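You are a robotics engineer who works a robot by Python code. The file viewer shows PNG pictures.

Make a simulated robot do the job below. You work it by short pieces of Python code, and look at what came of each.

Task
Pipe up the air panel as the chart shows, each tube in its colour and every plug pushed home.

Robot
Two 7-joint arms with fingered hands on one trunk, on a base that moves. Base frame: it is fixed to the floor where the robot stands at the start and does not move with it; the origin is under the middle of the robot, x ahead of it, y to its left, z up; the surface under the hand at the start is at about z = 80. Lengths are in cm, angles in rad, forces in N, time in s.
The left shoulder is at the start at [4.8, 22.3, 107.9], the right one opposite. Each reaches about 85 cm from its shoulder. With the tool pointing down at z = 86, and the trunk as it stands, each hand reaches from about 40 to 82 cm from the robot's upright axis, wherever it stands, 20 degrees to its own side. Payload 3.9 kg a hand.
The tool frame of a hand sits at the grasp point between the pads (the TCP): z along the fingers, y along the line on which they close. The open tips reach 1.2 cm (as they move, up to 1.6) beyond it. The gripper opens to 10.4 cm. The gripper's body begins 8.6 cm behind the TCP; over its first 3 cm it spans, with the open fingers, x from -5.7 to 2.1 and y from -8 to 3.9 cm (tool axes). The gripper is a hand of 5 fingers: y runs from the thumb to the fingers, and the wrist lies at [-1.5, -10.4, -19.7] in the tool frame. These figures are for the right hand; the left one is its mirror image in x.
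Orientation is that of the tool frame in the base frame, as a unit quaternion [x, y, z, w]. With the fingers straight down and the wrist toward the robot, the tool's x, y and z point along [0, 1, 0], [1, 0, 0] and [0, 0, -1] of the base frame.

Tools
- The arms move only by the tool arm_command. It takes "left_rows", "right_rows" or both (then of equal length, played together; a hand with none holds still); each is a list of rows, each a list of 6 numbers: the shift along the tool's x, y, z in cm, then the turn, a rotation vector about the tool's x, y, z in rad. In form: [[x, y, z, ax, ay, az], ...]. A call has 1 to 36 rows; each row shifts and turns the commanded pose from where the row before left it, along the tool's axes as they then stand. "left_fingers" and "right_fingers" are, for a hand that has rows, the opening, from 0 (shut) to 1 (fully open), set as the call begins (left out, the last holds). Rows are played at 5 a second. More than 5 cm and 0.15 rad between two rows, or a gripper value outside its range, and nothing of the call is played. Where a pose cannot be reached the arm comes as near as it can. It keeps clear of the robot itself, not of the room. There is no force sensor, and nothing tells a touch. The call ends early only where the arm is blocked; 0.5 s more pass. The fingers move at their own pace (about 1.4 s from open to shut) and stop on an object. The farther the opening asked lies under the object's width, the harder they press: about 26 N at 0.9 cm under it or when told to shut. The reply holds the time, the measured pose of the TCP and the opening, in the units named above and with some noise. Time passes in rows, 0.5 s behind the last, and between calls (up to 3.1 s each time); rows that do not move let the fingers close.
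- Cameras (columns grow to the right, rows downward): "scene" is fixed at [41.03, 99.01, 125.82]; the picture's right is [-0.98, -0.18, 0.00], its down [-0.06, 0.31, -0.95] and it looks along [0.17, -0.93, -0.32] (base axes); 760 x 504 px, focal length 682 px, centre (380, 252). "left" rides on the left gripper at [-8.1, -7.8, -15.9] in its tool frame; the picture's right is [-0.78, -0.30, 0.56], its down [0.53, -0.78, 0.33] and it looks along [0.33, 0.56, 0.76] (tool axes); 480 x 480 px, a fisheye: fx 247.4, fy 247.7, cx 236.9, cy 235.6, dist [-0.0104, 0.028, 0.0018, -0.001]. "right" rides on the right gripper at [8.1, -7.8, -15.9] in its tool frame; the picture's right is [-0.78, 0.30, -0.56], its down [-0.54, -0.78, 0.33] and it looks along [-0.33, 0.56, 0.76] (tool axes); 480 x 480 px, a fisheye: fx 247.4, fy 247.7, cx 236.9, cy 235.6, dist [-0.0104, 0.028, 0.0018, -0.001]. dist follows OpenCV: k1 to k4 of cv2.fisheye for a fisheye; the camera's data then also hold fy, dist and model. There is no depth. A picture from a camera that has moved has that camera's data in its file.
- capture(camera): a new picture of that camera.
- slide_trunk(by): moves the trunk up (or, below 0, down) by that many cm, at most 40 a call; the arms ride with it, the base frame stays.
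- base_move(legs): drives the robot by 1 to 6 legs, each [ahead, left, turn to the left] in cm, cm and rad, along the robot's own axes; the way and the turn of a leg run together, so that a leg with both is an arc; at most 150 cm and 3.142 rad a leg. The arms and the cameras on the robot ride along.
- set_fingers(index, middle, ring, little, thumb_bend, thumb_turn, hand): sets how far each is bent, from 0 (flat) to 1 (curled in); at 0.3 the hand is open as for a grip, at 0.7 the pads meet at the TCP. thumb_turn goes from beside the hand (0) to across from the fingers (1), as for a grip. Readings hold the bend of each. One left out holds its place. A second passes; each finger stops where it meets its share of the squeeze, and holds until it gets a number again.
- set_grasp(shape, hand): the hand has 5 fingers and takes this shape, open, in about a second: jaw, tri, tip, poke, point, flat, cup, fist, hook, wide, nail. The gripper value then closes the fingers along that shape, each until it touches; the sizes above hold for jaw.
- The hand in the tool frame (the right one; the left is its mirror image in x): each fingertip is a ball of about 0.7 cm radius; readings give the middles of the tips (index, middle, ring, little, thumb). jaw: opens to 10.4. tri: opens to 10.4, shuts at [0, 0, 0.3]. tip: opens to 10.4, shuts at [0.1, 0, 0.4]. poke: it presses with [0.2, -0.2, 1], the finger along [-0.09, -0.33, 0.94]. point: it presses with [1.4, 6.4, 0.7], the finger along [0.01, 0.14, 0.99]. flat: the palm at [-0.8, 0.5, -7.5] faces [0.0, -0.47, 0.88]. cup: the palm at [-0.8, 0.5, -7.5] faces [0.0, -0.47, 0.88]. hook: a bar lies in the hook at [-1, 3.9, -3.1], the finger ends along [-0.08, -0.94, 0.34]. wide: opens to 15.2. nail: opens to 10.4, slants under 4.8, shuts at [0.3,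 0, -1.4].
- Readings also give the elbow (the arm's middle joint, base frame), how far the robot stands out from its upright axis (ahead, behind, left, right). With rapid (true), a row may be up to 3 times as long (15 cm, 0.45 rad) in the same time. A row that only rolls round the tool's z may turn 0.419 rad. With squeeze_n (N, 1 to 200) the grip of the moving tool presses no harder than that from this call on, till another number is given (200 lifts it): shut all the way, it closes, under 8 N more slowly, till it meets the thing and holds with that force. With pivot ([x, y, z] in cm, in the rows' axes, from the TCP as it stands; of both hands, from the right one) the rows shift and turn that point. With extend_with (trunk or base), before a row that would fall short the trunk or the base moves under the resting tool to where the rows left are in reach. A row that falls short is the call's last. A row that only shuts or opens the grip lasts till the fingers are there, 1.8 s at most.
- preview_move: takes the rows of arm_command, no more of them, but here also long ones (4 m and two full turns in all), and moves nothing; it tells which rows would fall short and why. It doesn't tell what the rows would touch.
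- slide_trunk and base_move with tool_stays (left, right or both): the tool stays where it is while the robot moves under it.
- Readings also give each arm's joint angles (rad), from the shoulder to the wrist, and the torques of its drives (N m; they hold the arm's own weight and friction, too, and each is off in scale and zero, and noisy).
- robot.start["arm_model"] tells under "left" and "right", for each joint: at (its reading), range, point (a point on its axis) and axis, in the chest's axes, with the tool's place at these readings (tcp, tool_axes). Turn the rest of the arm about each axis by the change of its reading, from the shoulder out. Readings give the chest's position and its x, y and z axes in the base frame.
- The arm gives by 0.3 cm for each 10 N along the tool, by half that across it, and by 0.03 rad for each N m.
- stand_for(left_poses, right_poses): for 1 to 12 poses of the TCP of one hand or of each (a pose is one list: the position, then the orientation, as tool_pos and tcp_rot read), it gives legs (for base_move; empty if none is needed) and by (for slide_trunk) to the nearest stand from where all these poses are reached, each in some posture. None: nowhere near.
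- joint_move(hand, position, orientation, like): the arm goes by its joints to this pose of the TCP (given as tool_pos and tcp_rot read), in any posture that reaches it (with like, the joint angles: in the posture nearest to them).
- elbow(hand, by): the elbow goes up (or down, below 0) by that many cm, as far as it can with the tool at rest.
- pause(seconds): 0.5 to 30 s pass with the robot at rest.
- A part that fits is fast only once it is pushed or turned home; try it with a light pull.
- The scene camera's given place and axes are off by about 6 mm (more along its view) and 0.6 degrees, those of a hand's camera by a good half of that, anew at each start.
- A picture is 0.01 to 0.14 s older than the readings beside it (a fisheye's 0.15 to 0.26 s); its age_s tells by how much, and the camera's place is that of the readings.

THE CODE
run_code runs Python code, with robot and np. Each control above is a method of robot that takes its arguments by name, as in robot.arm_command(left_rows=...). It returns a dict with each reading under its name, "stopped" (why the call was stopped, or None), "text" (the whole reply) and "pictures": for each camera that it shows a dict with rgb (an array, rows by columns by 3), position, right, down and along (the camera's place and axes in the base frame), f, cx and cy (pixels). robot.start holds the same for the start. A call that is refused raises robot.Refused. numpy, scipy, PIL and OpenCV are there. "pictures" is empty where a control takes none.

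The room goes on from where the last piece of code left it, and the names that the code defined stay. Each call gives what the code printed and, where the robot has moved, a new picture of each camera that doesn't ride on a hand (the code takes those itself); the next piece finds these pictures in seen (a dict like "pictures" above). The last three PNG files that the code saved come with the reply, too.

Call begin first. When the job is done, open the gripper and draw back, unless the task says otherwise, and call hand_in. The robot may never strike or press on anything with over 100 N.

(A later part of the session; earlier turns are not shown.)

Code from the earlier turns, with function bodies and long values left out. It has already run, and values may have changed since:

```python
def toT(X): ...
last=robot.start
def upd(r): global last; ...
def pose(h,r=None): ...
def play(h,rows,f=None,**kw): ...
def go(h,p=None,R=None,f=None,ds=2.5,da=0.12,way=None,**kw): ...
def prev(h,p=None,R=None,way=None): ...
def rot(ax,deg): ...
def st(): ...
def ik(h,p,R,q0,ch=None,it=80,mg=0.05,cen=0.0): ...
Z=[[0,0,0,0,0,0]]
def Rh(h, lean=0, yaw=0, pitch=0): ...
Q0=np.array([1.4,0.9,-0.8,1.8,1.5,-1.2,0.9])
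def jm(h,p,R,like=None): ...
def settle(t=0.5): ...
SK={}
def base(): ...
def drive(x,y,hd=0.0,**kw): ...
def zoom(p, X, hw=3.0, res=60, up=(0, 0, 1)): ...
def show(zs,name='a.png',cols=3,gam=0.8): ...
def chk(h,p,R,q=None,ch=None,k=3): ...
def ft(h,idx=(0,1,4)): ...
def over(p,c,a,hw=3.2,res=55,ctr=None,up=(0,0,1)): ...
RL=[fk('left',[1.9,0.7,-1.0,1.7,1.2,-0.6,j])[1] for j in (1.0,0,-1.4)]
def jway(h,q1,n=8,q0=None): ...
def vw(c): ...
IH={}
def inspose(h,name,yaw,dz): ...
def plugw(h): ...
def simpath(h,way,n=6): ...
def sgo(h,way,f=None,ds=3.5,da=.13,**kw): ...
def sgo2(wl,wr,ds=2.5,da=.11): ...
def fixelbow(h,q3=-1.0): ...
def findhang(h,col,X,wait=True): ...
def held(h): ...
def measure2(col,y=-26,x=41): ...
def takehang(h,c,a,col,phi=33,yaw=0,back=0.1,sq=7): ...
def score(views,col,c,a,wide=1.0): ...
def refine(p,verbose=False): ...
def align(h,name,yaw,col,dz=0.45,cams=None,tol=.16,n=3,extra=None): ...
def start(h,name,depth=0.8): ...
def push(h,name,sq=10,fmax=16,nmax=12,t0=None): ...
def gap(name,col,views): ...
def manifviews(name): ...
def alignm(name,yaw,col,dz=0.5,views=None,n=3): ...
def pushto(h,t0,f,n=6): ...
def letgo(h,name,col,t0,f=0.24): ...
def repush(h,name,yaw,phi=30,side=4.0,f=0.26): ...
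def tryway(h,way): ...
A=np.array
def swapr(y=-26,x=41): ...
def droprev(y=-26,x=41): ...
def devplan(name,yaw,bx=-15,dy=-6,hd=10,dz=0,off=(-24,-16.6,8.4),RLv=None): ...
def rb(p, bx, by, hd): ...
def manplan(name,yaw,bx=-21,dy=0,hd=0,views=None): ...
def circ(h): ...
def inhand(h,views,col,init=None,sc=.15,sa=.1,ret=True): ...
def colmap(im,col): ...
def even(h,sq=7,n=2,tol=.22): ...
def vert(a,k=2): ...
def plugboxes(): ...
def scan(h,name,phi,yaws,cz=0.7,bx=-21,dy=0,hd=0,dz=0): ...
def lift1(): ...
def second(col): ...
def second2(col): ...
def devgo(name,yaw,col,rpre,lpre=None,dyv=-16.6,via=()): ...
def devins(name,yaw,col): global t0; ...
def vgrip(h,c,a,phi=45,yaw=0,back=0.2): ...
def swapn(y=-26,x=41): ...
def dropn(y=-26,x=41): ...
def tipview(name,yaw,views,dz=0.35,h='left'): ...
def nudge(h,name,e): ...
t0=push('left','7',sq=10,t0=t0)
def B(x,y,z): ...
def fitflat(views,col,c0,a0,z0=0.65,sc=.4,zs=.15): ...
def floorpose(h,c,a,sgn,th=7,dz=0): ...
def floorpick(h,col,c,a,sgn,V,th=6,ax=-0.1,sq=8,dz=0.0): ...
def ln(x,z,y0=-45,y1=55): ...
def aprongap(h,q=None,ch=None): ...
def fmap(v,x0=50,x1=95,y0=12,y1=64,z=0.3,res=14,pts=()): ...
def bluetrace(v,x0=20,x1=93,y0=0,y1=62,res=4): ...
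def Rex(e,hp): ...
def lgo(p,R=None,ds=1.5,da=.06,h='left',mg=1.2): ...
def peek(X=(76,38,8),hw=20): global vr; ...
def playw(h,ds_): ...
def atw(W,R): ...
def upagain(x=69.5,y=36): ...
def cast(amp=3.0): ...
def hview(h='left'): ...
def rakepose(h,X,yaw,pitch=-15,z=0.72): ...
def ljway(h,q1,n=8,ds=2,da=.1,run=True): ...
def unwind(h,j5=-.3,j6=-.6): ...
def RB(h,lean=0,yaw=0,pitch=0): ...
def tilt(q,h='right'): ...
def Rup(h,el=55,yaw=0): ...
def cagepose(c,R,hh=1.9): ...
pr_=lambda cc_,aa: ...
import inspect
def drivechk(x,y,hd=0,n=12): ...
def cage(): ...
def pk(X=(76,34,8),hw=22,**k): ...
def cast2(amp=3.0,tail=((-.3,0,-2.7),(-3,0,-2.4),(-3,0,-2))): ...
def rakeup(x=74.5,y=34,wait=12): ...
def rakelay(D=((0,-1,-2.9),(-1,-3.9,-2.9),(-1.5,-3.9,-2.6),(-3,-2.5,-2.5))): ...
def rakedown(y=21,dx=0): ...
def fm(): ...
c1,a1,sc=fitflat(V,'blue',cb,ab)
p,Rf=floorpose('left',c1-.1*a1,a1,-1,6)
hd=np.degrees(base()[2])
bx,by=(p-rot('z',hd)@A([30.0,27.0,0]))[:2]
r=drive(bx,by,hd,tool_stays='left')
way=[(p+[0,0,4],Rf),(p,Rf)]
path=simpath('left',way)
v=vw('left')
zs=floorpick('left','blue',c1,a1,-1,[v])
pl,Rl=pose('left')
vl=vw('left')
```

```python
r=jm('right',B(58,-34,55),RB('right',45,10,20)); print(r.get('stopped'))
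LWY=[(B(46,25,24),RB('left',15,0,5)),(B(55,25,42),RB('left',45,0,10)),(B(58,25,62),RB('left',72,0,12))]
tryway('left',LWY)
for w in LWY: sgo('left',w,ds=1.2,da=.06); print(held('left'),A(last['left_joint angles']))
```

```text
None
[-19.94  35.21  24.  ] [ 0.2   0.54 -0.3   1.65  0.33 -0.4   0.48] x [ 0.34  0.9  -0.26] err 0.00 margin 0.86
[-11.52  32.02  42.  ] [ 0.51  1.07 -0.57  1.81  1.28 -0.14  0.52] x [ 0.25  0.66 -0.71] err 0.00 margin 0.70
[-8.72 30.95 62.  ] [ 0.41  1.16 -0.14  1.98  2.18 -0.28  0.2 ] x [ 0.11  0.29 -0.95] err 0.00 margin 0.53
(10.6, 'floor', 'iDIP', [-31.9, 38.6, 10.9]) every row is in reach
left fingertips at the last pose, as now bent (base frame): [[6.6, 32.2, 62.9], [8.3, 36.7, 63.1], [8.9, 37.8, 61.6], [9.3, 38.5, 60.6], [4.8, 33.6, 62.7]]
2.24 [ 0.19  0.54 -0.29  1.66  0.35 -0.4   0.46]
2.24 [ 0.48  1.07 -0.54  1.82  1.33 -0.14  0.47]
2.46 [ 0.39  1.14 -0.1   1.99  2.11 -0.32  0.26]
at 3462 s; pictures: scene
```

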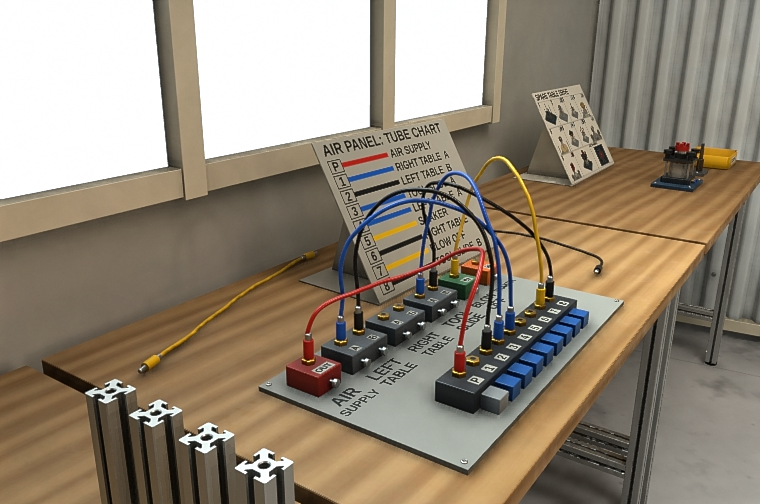

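```python
r=upd(robot.slide_trunk(by=21.3)); print(r.get('stopped'),held('left'))
LWY=[(B(58,20,100),RB('left',72,10,10)),(B(58,12,122),RB('left',76,22,10)),(B(58.3,6,145),RB('left',80,30,10))]
tryway('left',LWY); st()
pl,Rl=pose('left'); vl=vw('left'); show([dict(rgb=vl['rgb']),zoom(vl,pl-1.4*Rl[:,2],4,60)])
```

```text
None 2.38
[-10.49  26.28 100.  ] [ 0.61  0.77 -0.23  1.93  1.06 -0.77  1.26] x [ 0.06  0.3  -0.95] err 0.00 margin 0.58
[-13.33  18.8  122.  ] [ 1.27  0.48 -0.39  1.99  0.63 -1.4   1.82] x [-0.01  0.24 -0.97] err 0.00 margin 0.52
[-15.18  13.08 145.  ] [ 1.95  0.16 -0.51  1.4   0.51 -1.57  1.89] x [-0.03  0.17 -0.98] err 0.00 margin 0.44
(23.1, 'table', 'palm', [-8.9, 29.9, 85.9]) every row is in reach
left fingertips at the last pose, as now bent (base frame): [[-6.9, 19.9, 145.9], [-7.6, 24.6, 145.4], [-7.7, 25.6, 143.8], [-7.7, 26.3, 142.7], [-9.3, 20.2, 145.8]]
left [-8.63 30.65 83.03] x [ 0.11  0.29 -0.95] y [ 0.98 -0.16  0.06] z [-0.14 -0.94 -0.31] w 0.75 q [ 0.39  0.64 -0.12  1.5   1.73 -0.73  0.24] elb [-44.36  62.71  84.56]
right [-29.58 -24.2   76.1 ] x [0.13 0.7  0.71] y [ 0.88 -0.41  0.25] z [ 0.46  0.59 -0.66] w 4.13 q [ 1.    1.13 -1.35  1.28 -0.09  0.41  2.17] elb [-74.28 -25.16  99.93]
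base [-71.81  28.15] -20.8 trunk [-21.3, 17.8] t 3468.7
at 3469 s; pictures: scene, a.png
```

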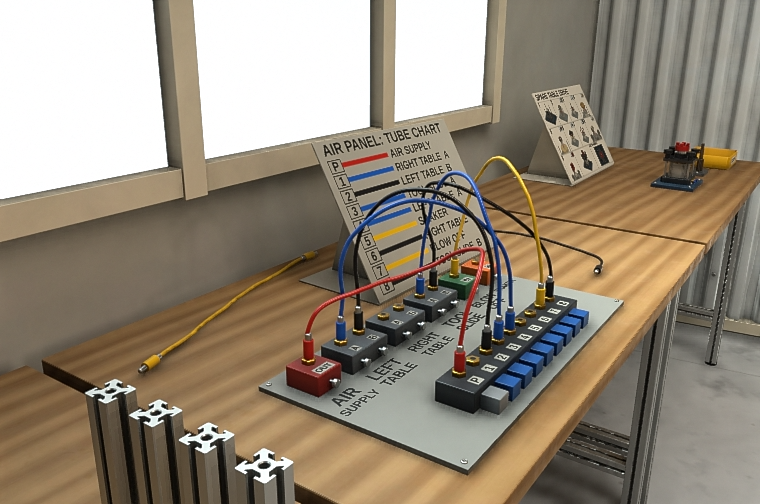

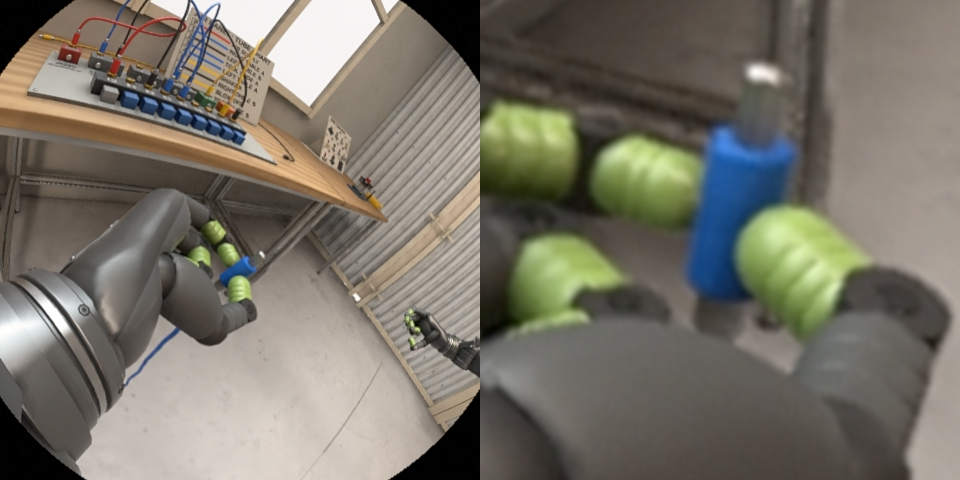

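```python
for w in LWY: sgo('left',w,ds=1.6,da=.06); print(held('left'))
upd(robot.set_grasp(shape='tri',hand='right')); play('right',Z,0.36)
r=jm('right',B(52,-24,104),RB('right',50,0,5)); print(r.get('stopped'))
drive(-50,-28,0); print(held('left')); settle(4); drive(-17.3,-28,0); print(held('left'),ft('left')); st(); print(RL)
```

```text
2.38
2.38
2.32
None
2.27
2.27 [-0.43  1.07 -1.36  0.9  -0.25 -5.9  -0.4  -1.2  -1.48]
left [ 41.04 -23.11 145.05] x [-0.09  0.15 -0.99] y [0.78 0.63 0.03] z [ 0.62 -0.76 -0.17] w 0.77 q [ 1.93  0.2  -0.53  1.43  0.55 -1.56  1.92] elb [ 18.16  -0.73 119.71]
right [ 34.35 -53.26 104.05] x [0.01 0.64 0.77] y [ 0.99 -0.09  0.06] z [ 0.1   0.76 -0.64] w 3.74 q [ 1.13  1.26 -0.74  1.9   1.68 -0.85  0.88] elb [ -3.53 -81.32 105.23]
base [-17.26 -28.12] -0.7 trunk [-21.8, 17.4] t 3499.3
[array([[ 0.68,  0.61,  0.41],
       [ 0.57, -0.08, -0.82],
       [-0.46,  0.79, -0.4 ]]), array([[ 0.57,  0.06,  0.82],
       [ 0.66, -0.62, -0.41],
       [ 0.49,  0.78, -0.4 ]]), array([[-0.34, -0.09,  0.94],
       [-0.13, -0.98, -0.14],
       [ 0.93, -0.17,  0.32]])]
at 3499 s; pictures: scene
```

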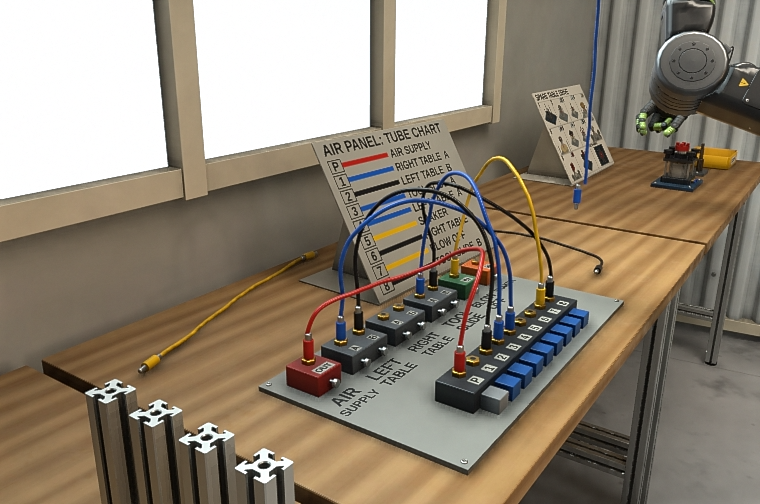

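```python
col='blue'
c,a,V=findhang('right',col,[40.5,-21.5,94.5]); zs=[over(p,c,a) for p in V]; show(zs,'b.png',gam=.6)
assert np.sort([float(score([p],col,c[None],a[None])[0]) for p in V])[1]>0.3
zs+=takehang('right',c,vert(a),col,back=0.25); even('right'); print(held('left'),held('right'))
zs.append(zoom(vw('scene'),pose('right')[0],5,35.2)); show(zs,'b.png',gam=.6)
```

```text
still (7, 0.03)
coarse [ 39.25 -22.    96.  ] 1.0
fit [ 39.51 -21.46  95.12] [ 0.06  0.13 -0.99] [0.59 0.64 0.54] 2.27
 servo [0.01 0.18 0.21] [0.56]
 servo [ 0.13  0.04 -0.15] [0.54]
 servo [-0.11 -0.11  0.09] [0.56]
held right 0.68 [ 0.87  0.67  0.32 -0.81  0.8   0.41  0.02 -1.43  0.33]
 even [ 0.87  0.67  0.32 -0.81  0.8   0.41  0.02 -1.43  0.33]
2.27 2.23
at 3526 s; pictures: scene, b.png
```

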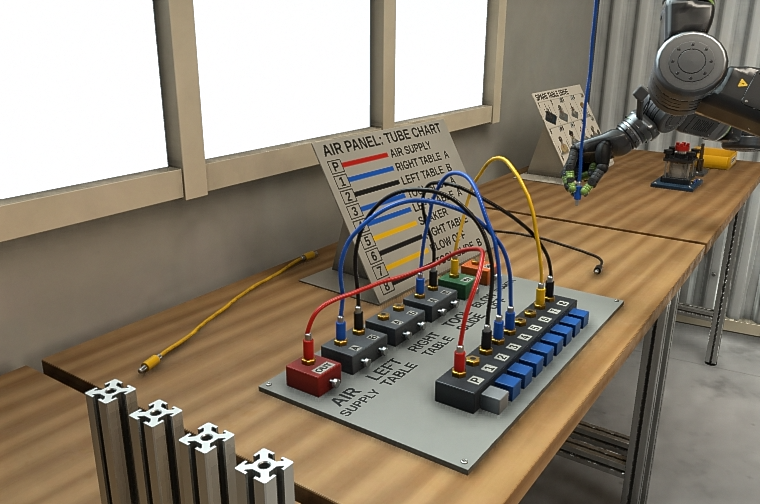

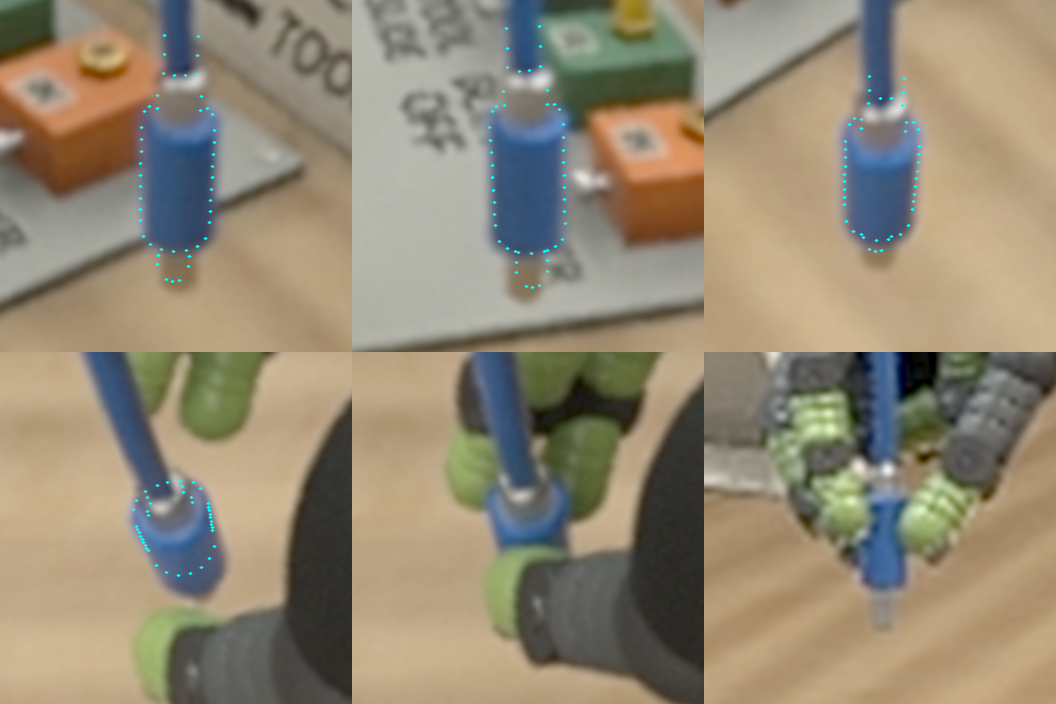

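```python
KY=-49.0; My=np.diag([1.,-1,1]); Mx=np.diag([-1.,1,1])
def mir(p,R): return A([p[0],KY-p[1],p[2]],float),My@R@Mx
R0=pose('left')[1]
wr=[mir([42,-17,109],RL[0]),mir([44,-13,125],RL[1]),mir([46,-17,145],RL[2])]
wl=[(mir([40,-31,139],R0)[0],R0),(mir([38,-37,127],R0)[0],R0),mir([37,-35,119],Rh('right',65,-10,8))]
for a_,b_ in zip(wl,wr):
    sgo2(a_,b_,2,0.1); print(held('left'),held('right'),A(last['left_joint angles']),A(last['right_joint angles']))
sgo('left',[mir([35,-28,111.],Rh('right',38,30,5)),mir([34,-22,102.],Rh('right',0,75))],ds=1.6,da=.08); print(held('left'),held('right'),ft('right'))
```

```text
2.41 2.23 [ 1.74  0.35 -0.46  1.7   0.59 -1.61  1.92] [ 1.26  0.76 -1.07  1.82  0.45 -0.18  1.33]
2.37 2.18 [ 1.33  0.58 -0.33  2.07  0.64 -1.51  1.95] [ 2.13  0.83 -1.69  1.72  0.49 -0.09  0.88]
2.34 2.29 [ 1.22  0.66 -0.29  2.    1.05 -1.4   1.53] [ 2.63  0.44 -2.07  1.31  0.09  0.09  0.39]
2.38 2.17 [ 0.79  0.74  0.47 -0.81  0.8   0.41  0.   -1.37  0.25]
at 3543 s; pictures: scene
```

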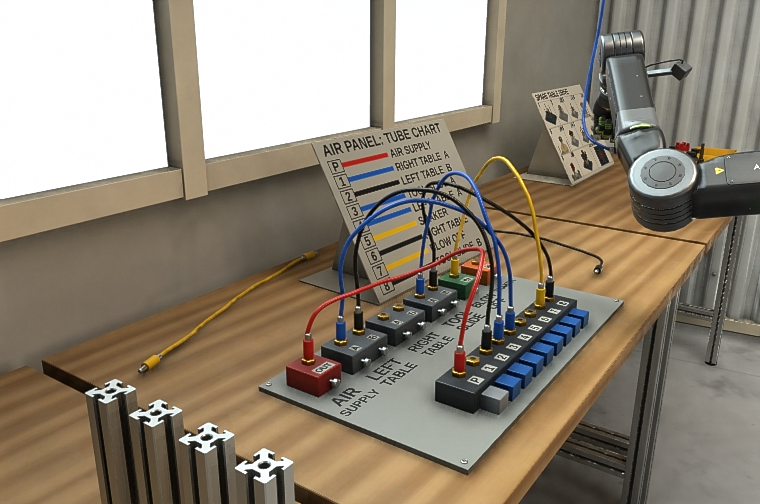

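```python
print(toT(last['left_elbow']))
sgo('left',mir([34.5,-20.5,100.5],Rh('right',-4,75)),ds=1); held('right')
play('left',Z,0.4); sgo('left',[mir([31,-27,102.],Rh('right',5,65)),mir([34,-32,101.],Rh('right',45,15,3))],ds=2.5)
upd(robot.set_grasp(shape='tri',hand='left')); play('left',Z,0.36); print(held('right'),ft('right'),toT(last['left_elbow']))
c,a,V=findhang('left',col,[40.5,KY+16,96]); zs=[over(p,c,a) for p in V]; show(zs,'b.png',gam=.6)
assert np.sort([float(score([p],col,c[None],a[None])[0]) for p in V])[1]>0.3
zs+=takehang('left',c,vert(a),col,back=0.3); even('left',tol=.22); print(held('left'),held('right'))
zs.append(zoom(vw('scene'),pose('left')[0],5,35.2)); show(zs,'b.png',gam=.6)
```

```text
[ 17.84   2.69 103.13]
2.05 [ 0.88  0.71  0.31 -0.72  0.68  0.4  -0.01 -1.34  0.23] [ 7.95 14.03 94.32]
still (9, 0.031)
coarse [ 40.25 -32.25  96.75] 1.0
fit [ 40.18 -32.25  96.79] [-0.01  0.28 -0.96] [0.7  0.57 0.66] 2.12
 servo [-0.28  0.48  0.16] [0.55]
 servo [ 0.05 -0.19  0.01] [0.54]
held left 0.52 [-1.11  0.74  0.35  0.94  0.62  0.32  0.05 -1.42  0.32]
 even [-1.11  0.74  0.35  0.94  0.62  0.32  0.05 -1.42  0.32]
2.16 2.08
at 3576 s; pictures: scene, b.png
```

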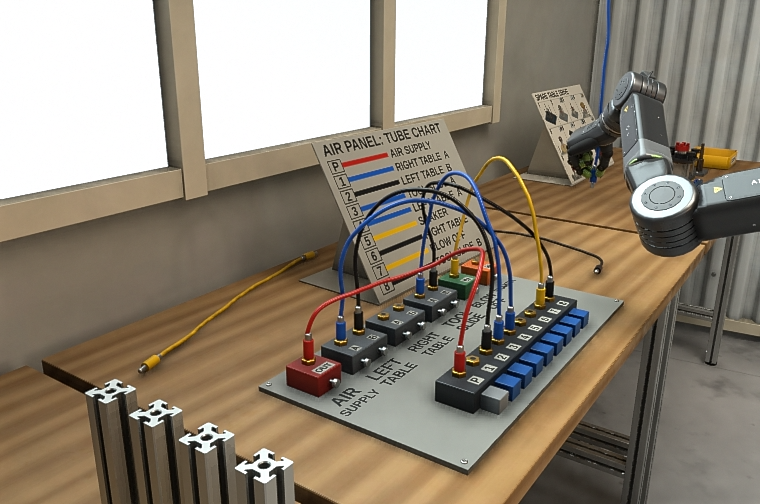

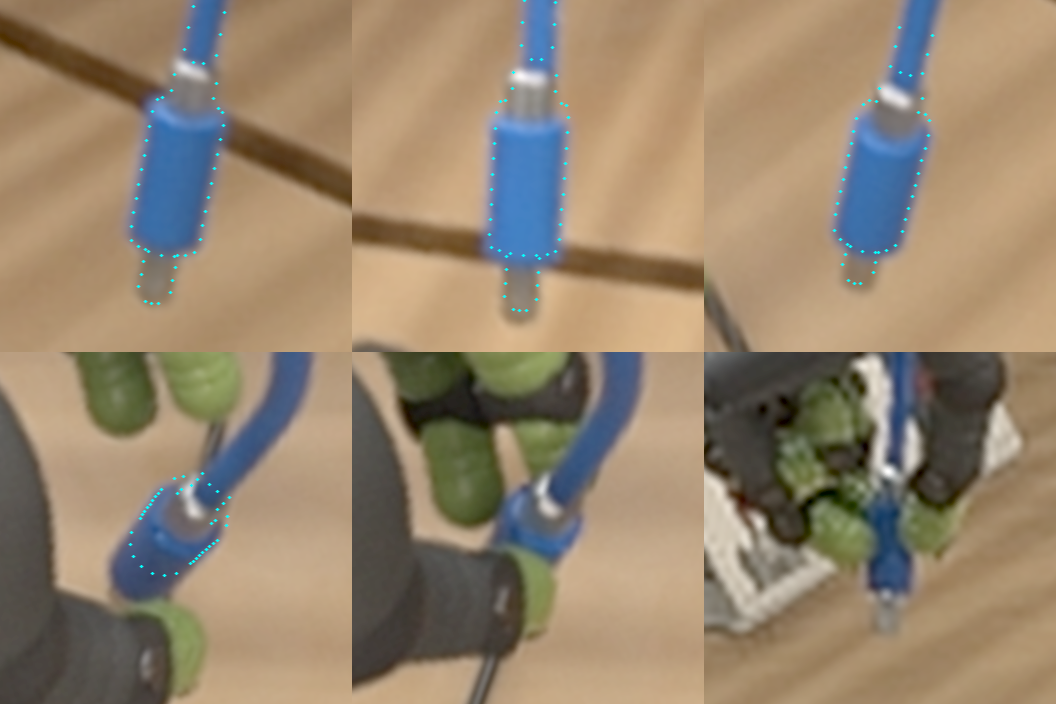

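```python
sgo2(mir([42,-18,101],Rh('right',35,0)),(A([44,KY+6,134.]),pose('right')[1]))
pR,RRt=mir([37,3,106.],Rh('left',40,0)); q1,n=ik('right',pR,RRt,Q0,cen=.5); w=jway('right',q1)
print('max span',max(np.linalg.norm(x_[0]-pose('left')[0]) for x_ in w).round(1))
sgo('right',w,ds=2,da=.1); print(held('left'),held('right'),A(last['right_joint angles']))
print(fixelbow('left'),fixelbow('right'))
zs=measure2(col,y=-37); show(zs,gam=.6); print(ft('left'),ft('right'))
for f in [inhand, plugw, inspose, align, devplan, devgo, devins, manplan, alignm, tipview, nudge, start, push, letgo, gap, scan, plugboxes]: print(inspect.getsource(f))
```

```text
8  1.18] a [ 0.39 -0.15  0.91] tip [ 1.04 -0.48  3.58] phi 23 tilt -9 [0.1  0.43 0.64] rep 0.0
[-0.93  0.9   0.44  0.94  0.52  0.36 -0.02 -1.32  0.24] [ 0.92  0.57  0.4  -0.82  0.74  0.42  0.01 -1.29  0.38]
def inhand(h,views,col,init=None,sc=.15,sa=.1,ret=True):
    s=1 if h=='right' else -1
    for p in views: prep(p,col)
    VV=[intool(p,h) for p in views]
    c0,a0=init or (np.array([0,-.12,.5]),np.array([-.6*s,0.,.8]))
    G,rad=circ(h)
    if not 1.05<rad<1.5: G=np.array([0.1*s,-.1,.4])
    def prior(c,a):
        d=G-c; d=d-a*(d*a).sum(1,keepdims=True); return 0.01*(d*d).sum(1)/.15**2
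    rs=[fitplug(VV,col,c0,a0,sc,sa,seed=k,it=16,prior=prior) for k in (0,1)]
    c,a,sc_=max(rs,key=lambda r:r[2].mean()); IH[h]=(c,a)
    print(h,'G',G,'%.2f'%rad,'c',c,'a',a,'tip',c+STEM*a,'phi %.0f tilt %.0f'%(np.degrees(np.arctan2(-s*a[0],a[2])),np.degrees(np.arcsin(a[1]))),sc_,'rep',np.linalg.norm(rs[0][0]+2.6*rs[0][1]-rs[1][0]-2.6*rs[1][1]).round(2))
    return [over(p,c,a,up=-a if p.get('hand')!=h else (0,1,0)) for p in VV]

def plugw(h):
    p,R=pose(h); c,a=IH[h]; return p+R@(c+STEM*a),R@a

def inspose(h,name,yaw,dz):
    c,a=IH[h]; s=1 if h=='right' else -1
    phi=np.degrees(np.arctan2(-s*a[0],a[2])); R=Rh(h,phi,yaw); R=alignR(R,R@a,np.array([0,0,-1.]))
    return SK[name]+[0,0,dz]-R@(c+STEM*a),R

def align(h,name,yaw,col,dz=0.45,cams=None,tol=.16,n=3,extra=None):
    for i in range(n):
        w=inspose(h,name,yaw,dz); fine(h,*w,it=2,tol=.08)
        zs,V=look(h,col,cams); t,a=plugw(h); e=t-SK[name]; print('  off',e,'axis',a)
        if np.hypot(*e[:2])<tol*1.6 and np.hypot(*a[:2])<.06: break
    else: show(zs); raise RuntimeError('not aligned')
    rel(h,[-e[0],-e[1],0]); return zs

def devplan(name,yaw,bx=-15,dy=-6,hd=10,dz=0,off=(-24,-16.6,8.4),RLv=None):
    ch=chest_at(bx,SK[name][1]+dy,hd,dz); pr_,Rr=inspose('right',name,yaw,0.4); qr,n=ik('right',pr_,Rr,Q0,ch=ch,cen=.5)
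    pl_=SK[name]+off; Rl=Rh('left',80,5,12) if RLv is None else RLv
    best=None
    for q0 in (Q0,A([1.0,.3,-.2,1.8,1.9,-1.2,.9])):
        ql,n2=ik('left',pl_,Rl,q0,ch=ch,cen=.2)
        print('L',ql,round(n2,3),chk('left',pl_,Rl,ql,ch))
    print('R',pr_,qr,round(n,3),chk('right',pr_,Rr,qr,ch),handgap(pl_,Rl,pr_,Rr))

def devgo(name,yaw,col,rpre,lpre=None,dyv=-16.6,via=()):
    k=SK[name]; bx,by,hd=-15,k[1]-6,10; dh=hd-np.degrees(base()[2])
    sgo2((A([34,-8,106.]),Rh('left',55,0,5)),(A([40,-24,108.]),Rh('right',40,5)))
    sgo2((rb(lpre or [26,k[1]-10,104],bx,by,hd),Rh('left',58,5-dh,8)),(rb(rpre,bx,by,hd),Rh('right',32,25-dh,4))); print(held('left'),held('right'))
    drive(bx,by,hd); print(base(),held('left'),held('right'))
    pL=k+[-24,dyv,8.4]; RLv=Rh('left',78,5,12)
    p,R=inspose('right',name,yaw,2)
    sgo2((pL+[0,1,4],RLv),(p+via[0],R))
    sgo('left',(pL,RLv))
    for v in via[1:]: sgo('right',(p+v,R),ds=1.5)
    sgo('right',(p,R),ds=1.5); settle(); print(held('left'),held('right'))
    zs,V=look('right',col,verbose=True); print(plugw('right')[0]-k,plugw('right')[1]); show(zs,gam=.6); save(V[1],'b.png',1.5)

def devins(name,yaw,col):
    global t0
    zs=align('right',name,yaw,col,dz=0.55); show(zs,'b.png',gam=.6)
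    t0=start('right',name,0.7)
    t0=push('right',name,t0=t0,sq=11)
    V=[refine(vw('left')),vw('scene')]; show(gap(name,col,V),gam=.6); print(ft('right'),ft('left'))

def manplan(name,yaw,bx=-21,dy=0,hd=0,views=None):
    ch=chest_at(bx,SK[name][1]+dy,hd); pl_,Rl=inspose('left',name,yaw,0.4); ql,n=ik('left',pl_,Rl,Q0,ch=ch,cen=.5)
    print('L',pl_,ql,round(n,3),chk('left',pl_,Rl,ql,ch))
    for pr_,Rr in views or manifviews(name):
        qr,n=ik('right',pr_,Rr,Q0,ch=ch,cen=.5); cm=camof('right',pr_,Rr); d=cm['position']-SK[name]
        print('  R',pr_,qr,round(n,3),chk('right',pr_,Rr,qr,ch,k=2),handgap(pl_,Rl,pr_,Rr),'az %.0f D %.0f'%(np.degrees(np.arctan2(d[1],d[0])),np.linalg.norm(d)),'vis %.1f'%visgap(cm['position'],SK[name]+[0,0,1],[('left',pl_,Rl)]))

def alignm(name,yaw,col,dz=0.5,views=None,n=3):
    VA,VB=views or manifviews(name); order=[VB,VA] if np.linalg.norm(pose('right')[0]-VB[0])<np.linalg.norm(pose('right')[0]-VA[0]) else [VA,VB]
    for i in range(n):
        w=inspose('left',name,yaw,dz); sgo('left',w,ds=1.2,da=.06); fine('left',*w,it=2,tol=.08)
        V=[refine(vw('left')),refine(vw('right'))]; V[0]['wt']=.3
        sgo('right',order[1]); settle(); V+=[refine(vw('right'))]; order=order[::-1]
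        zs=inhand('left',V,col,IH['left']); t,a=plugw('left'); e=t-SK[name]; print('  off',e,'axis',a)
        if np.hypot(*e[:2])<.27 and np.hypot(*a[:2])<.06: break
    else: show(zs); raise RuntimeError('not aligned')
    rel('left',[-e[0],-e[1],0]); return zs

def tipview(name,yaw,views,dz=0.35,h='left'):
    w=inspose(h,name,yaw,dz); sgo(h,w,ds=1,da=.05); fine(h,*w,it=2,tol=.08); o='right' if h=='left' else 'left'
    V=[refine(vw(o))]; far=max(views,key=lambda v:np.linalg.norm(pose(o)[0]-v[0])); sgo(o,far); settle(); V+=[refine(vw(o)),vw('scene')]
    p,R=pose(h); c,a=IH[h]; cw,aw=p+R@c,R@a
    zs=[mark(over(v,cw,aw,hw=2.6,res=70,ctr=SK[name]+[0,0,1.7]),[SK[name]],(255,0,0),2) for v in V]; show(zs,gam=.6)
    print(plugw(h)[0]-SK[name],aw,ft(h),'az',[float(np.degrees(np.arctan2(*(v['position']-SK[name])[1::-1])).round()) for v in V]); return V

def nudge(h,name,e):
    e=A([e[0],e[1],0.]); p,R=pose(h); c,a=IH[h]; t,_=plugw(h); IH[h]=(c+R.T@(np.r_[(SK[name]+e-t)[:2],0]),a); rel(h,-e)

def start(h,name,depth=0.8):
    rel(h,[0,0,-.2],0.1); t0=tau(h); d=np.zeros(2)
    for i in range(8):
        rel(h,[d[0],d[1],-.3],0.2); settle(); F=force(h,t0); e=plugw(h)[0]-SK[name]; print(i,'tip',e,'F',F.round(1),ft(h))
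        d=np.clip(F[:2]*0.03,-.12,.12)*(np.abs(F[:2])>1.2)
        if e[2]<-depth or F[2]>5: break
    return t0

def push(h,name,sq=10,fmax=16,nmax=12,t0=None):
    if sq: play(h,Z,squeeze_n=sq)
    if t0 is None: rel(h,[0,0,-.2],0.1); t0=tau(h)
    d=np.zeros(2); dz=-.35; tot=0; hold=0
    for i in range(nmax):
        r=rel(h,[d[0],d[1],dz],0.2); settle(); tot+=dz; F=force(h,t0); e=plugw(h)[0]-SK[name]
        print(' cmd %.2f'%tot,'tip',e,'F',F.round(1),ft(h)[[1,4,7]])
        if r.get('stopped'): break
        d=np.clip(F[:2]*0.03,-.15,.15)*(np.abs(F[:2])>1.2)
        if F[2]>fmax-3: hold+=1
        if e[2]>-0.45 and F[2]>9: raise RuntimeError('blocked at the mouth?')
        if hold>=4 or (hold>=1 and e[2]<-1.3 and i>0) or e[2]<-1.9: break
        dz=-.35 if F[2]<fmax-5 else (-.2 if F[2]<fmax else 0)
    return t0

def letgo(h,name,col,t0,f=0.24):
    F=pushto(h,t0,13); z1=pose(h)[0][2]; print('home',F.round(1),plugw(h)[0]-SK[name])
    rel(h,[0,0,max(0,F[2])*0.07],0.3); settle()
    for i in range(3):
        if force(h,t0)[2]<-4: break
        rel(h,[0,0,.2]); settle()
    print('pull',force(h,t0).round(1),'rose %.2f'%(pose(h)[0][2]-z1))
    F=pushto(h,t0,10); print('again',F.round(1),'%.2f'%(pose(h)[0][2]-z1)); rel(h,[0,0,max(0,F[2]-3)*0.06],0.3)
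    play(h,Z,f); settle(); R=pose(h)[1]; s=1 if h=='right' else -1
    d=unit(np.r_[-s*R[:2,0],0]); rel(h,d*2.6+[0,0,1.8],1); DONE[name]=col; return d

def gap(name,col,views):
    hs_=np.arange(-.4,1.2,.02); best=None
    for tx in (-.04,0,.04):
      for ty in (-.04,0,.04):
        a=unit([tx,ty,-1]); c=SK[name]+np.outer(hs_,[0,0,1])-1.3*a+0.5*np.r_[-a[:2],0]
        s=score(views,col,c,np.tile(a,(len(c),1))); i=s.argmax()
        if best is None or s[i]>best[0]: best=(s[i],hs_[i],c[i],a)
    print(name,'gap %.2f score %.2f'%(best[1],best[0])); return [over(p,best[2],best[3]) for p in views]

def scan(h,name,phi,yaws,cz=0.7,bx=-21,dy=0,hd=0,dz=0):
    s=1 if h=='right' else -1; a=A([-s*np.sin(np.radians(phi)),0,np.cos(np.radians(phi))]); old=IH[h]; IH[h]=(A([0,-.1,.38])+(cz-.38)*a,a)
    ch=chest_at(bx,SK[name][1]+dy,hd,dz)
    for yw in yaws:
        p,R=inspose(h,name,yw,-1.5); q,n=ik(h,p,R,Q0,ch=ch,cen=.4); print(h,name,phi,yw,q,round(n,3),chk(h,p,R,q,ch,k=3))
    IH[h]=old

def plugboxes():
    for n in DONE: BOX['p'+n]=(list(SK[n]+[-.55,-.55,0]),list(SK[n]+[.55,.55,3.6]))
at 3596 s; pictures: scene, a.png
```

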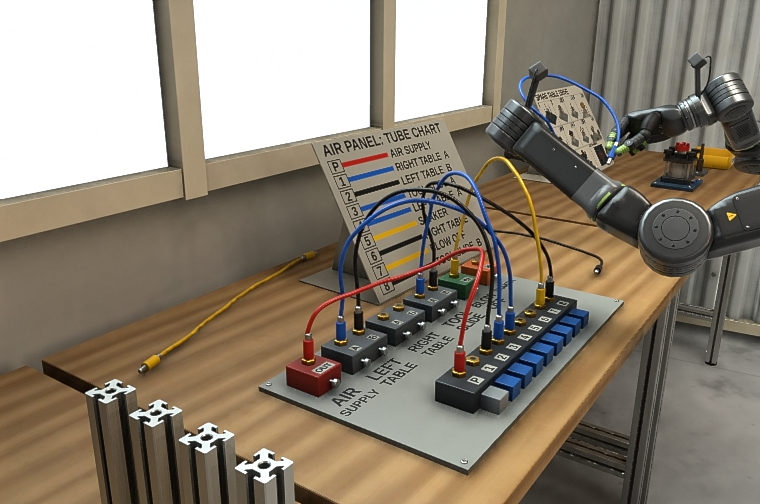

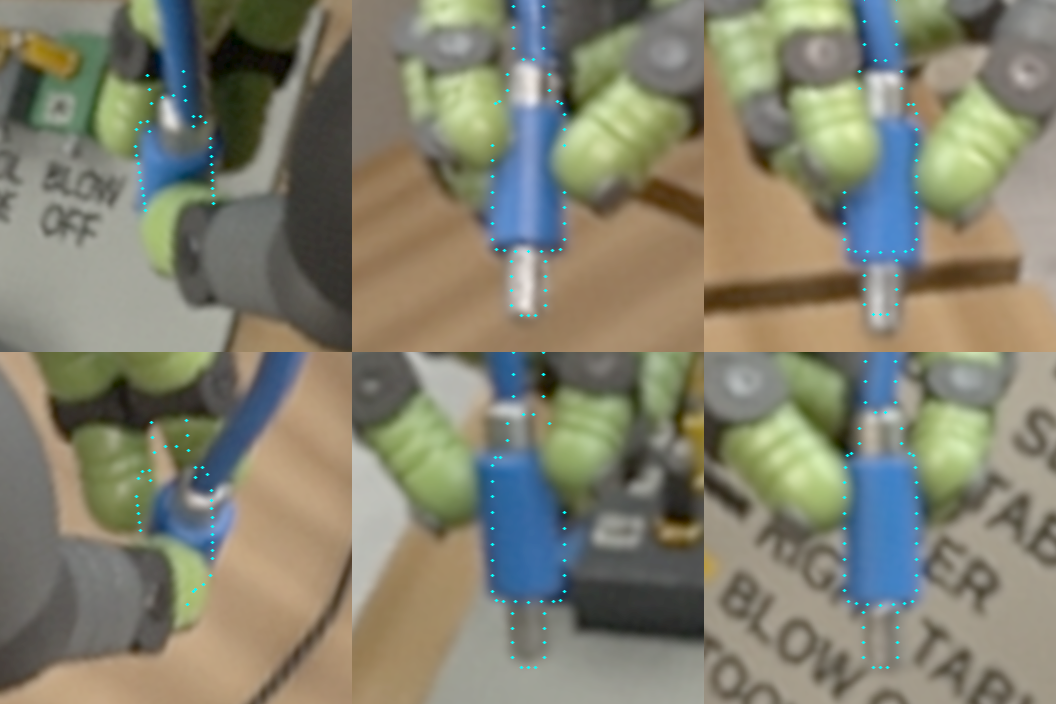

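```python
print(IH); print(circ('left'),circ('right')); st(); print({k:v.round(2).tolist() for k,v in SK.items()})
c,a=IH['right']; phi=np.degrees(np.arctan2(-a[0],a[2])); scan('right','RA',phi,(10,25,40,55),bx=-15,dy=-6,hd=10)
devplan('RA',40)
```

```text
{'right': (array([ 0.14, -0.1 ,  0.47]), array([-0.47, -0.15,  0.87])), 'left': (array([ 0.  , -0.08,  1.18]), array([ 0.39, -0.15,  0.91]))}
(array([-0.16, -0.08,  0.35]), np.float64(1.2483945674023023)) (array([-0.03, -0.12,  0.4 ]), np.float64(1.1706236992671788))
left [ 43.98 -17.96 104.94] x [ 0.15  0.31 -0.94] y [ 0.91 -0.42  0.  ] z [-0.39 -0.85 -0.35] w 0.49 q [ 1.2   0.44 -0.42  1.11  1.78 -1.35  0.38] elb [14.85  7.1  97.82]
right [ 34.96 -26.92 103.23] x [0.24 0.52 0.82] y [ 0.91 -0.42 -0.  ] z [ 0.34  0.74 -0.58] w 0.44 q [ 1.32  0.5  -1.04  2.13  0.54 -1.42  2.12] elb [ 14.11 -65.08 100.32]
base [-17.26 -28.12] -0.7 trunk [-21.8, 17.4] t 3596.0
{'P': [32.14, 37.63, 84.59], '1': [32.21, 33.83, 84.59], '2': [32.27, 30.03, 84.59], '3': [32.35, 26.24, 84.59], '4': [32.43, 22.44, 84.59], '5': [32.5, 18.64, 84.59], '6': [32.57, 14.84, 84.59], '7': [32.64, 11.04, 84.59], '8': [32.71, 7.24, 84.59], 'OUT': [49.68, 46.47, 84.63], 'LA': [49.82, 39.58, 84.63], 'LB': [49.89, 35.39, 84.63], 'RA': [50.01, 29.09, 84.63], 'RB': [50.09, 24.89, 84.63], 'TA': [50.21, 18.59, 84.63], 'TB': [50.28, 14.4, 84.63], 'BL': [50.43, 7.0, 84.63], 'SH': [50.59, -1.51, 84.63]}
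right RA 28.671065807559263 10 [ 1.22  0.46 -1.02  1.38  0.95 -1.01  0.94] 0.0 [(2.0, 'dev', 'iDIP'), (3.2, 'pTA', 'lMCP'), (5.3, 'pLB', 'iDIP')]
right RA 28.671065807559263 25 [ 1.23  0.42 -0.95  1.21  1.22 -1.01  0.47] 0.0 [(1.9, 'dev', 'iDIP'), (4.1, 'pTA', 'lDIP'), (4.7, 'pLB', 'iDIP')]
right RA 28.671065807559263 40 [ 1.27  0.32 -0.85  0.96  1.41 -1.15  0.01] 0.0 [(1.9, 'dev', 'iDIP'), (4.1, 'pLB', 'iDIP'), (4.5, 'pTA', 'palm2')]
right RA 28.671065807559263 55 [ 1.37  0.16 -0.73  0.58  1.47 -1.34 -0.43] 0.0 [(1.9, 'dev', 'iDIP'), (3.4, 'pLB', 'iDIP'), (4.9, 'pTA', 'tMCP')]
L [ 0.33  0.05 -0.91  2.13 -0.11 -0.8   1.73] 0.0 [(4.1, 'manif', 'lPIP'), (5.0, 'p4', 'lPIP'), (5.2, 'sol', 'lPIP')]
L [ 0.27 -0.   -0.86  2.13 -0.07 -0.79  1.61] 0.0 [(4.1, 'manif', 'lPIP'), (5.0, 'p4', 'lPIP'), (5.2, 'sol', 'lPIP')]
R [50.27 28.85 88.03] [ 1.19  0.38 -0.79  1.11  1.41 -1.05 -0.01] 0.0 [(3.6, 'dev', 'tIP'), (4.4, 'pLB', 'iDIP'), (5.2, 'pTA', 'palm2')] (14.7, 'iPIP', 'wrist')
at 3596 s; pictures: none, as the robot has not moved
```

```python
k=SK['RA']
devgo('RA',40,col,[43,k[1]-12,117],lpre=[25,k[1]-11,106],via=(A([-1,-1,22.]),A([0,0,11.])))
```

```text
2.22 2.03
[-14.2   22.89   0.17] 2.22 2.03
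off by 0.41 cm 0.005 rad
2.22 1.97
right [('1', [0.09, -0.17])]
left [('1', [-0.07, 0.04]), ('RA', [-0.06, 0.03]), ('RB', [-0.09, 0.1])]
right G [-0.03 -0.12  0.39] 1.17 c [-0.03 -0.17  0.45] a [-0.36 -0.11  0.93] tip [-0.98 -0.45  2.91] phi 21 tilt -6 [0.3  0.44 0.51] rep 0.0
[-0.33  0.52  1.87] [-0.06  0.13 -0.99]
at 3614 s; pictures: scene, a.png, b.png
```

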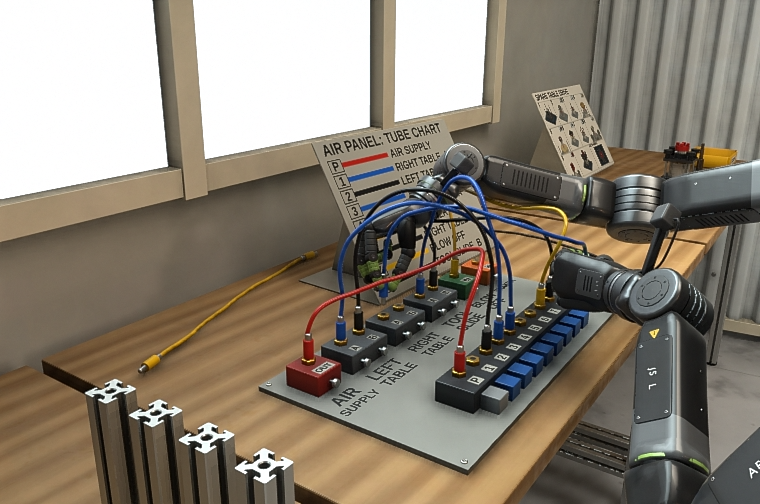

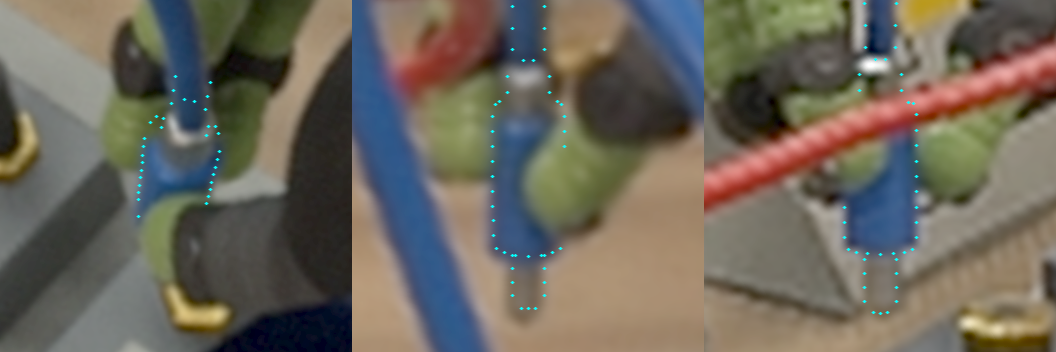

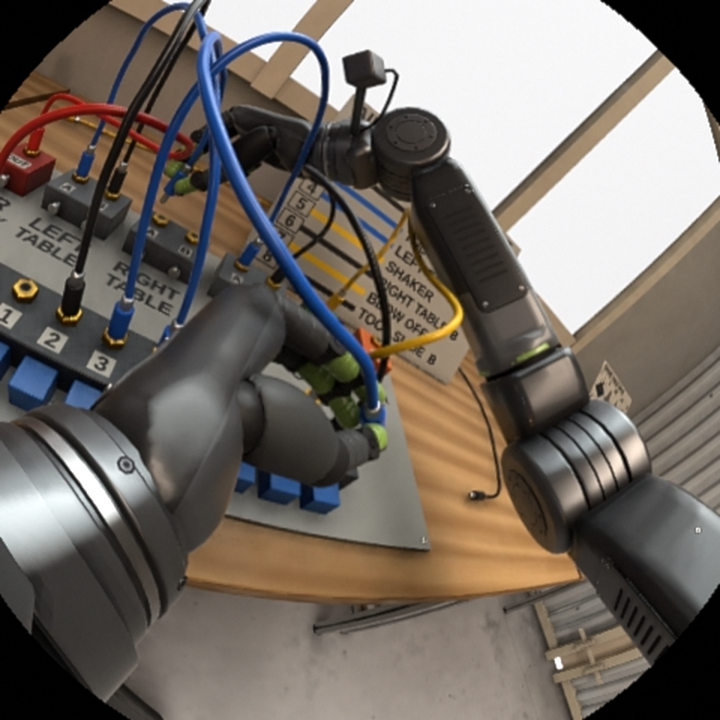

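```python
devins('RA',40,col)
```

```text
right G [-0.11 -0.19  0.39] 1.11 c [ 0.1  -0.1   0.49] a [-0.4  -0.08  0.91] tip [-0.95 -0.32  2.91] phi 23 tilt -5 [0.28 0.41 0.51] rep 0.0
  off [ 0.15 -0.02  0.55] axis [ 0.04 -0.02 -1.  ]
0 tip [0.07 0.05 0.02] F [-0.2 -0.5  0.3] [ 0.76  0.49  0.43 -0.89  0.68  0.43 -0.09 -1.3   0.38]
1 tip [-0.02  0.24 -0.07] F [ 1.1 -0.4  2.4] [ 0.76  0.49  0.43 -0.89  0.68  0.43 -0.09 -1.3   0.38]
2 tip [-0.04  0.28 -0.34] F [ 0.2 -1.7  4.5] [ 0.76  0.49  0.43 -0.89  0.68  0.43 -0.09 -1.3   0.38]
3 tip [-0.08  0.27 -0.53] F [ 0.9 -0.6  4. ] [ 0.76  0.49  0.43 -0.89  0.68  0.43 -0.09 -1.3   0.38]
4 tip [ 0.07  0.15 -0.6 ] F [-0.3 -2.1  6.9] [ 0.76  0.49  0.43 -0.89  0.68  0.43 -0.06 -1.25  0.25]
 cmd -0.35 tip [ 0.06  0.11 -0.88] F [ 0.6 -2.3  9.6] [ 0.48  0.7  -1.31]
 cmd -0.70 tip [-0.08 -0.03 -1.01] F [ 2.1 -0.7 10.8] [ 0.5   0.79 -1.21]
 cmd -1.05 tip [ 0.12  0.04 -1.4 ] F [ 0.9 -2.6 11.2] [ 0.5   0.69 -1.21]
 cmd -1.25 tip [ 0.12  0.02 -1.41] F [ 3.2 -0.9 13.4] [ 0.5   0.83 -1.21]
RA gap 0.34 score 0.44
[ 0.84  0.5   0.42 -0.81  0.83  0.39  0.16 -1.21  0.12] [-0.9   0.91  0.42  0.86  0.5   0.29  0.05 -1.54  0.31]
at 3632 s; pictures: scene, b.png, a.png
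```

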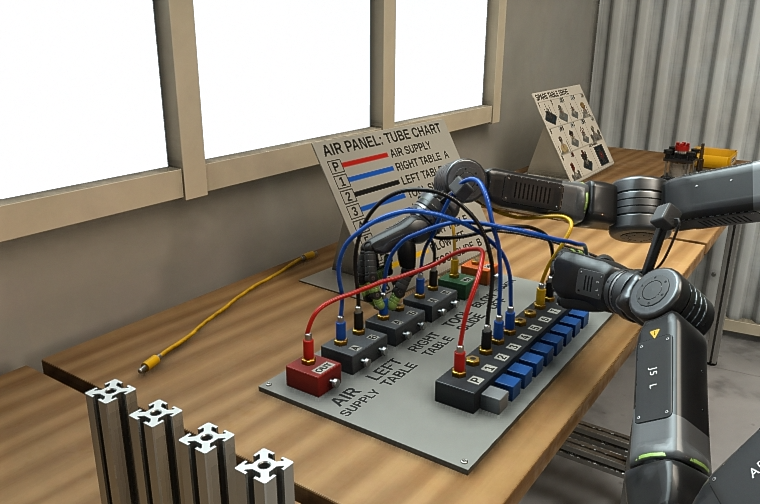

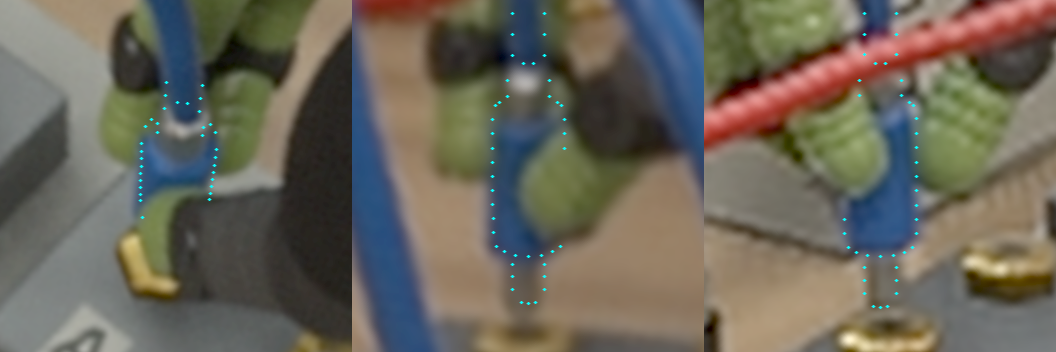

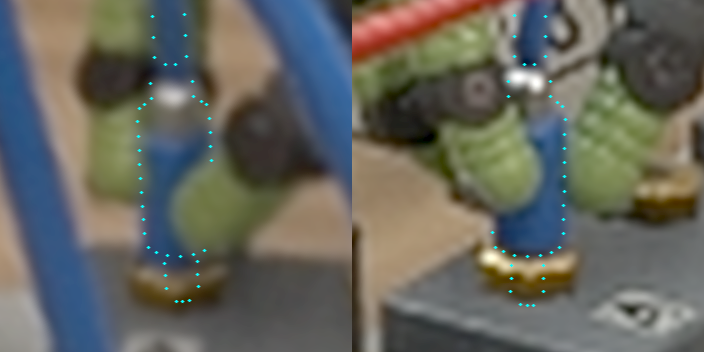

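```python
d=letgo('right','RA',col,t0); plugboxes(); settle()
sgo('right',(pose('right')[0]+[0,0,5],pose('right')[1]),ds=1); settle()
V=[refine(vw('left')),vw('scene'),refine(vw('right'))]; zs=gap('RA',col,V)
zs+=[zoom(V[1],SK[n]+[0,0,1.3],3.2,55) for n in ('LA','RA','TA')]; show(zs,gam=.6); print(held('left'))
```

```text
home [ 3.2 -0.9 13.4] [ 0.12  0.02 -1.41]
pull [ 4.7  1.6 -6.1] rose 0.08
again [ 0.  -1.1 11.5] -0.07
RA gap 0.26 score 0.46
2.45
at 3646 s; pictures: scene, a.png
```

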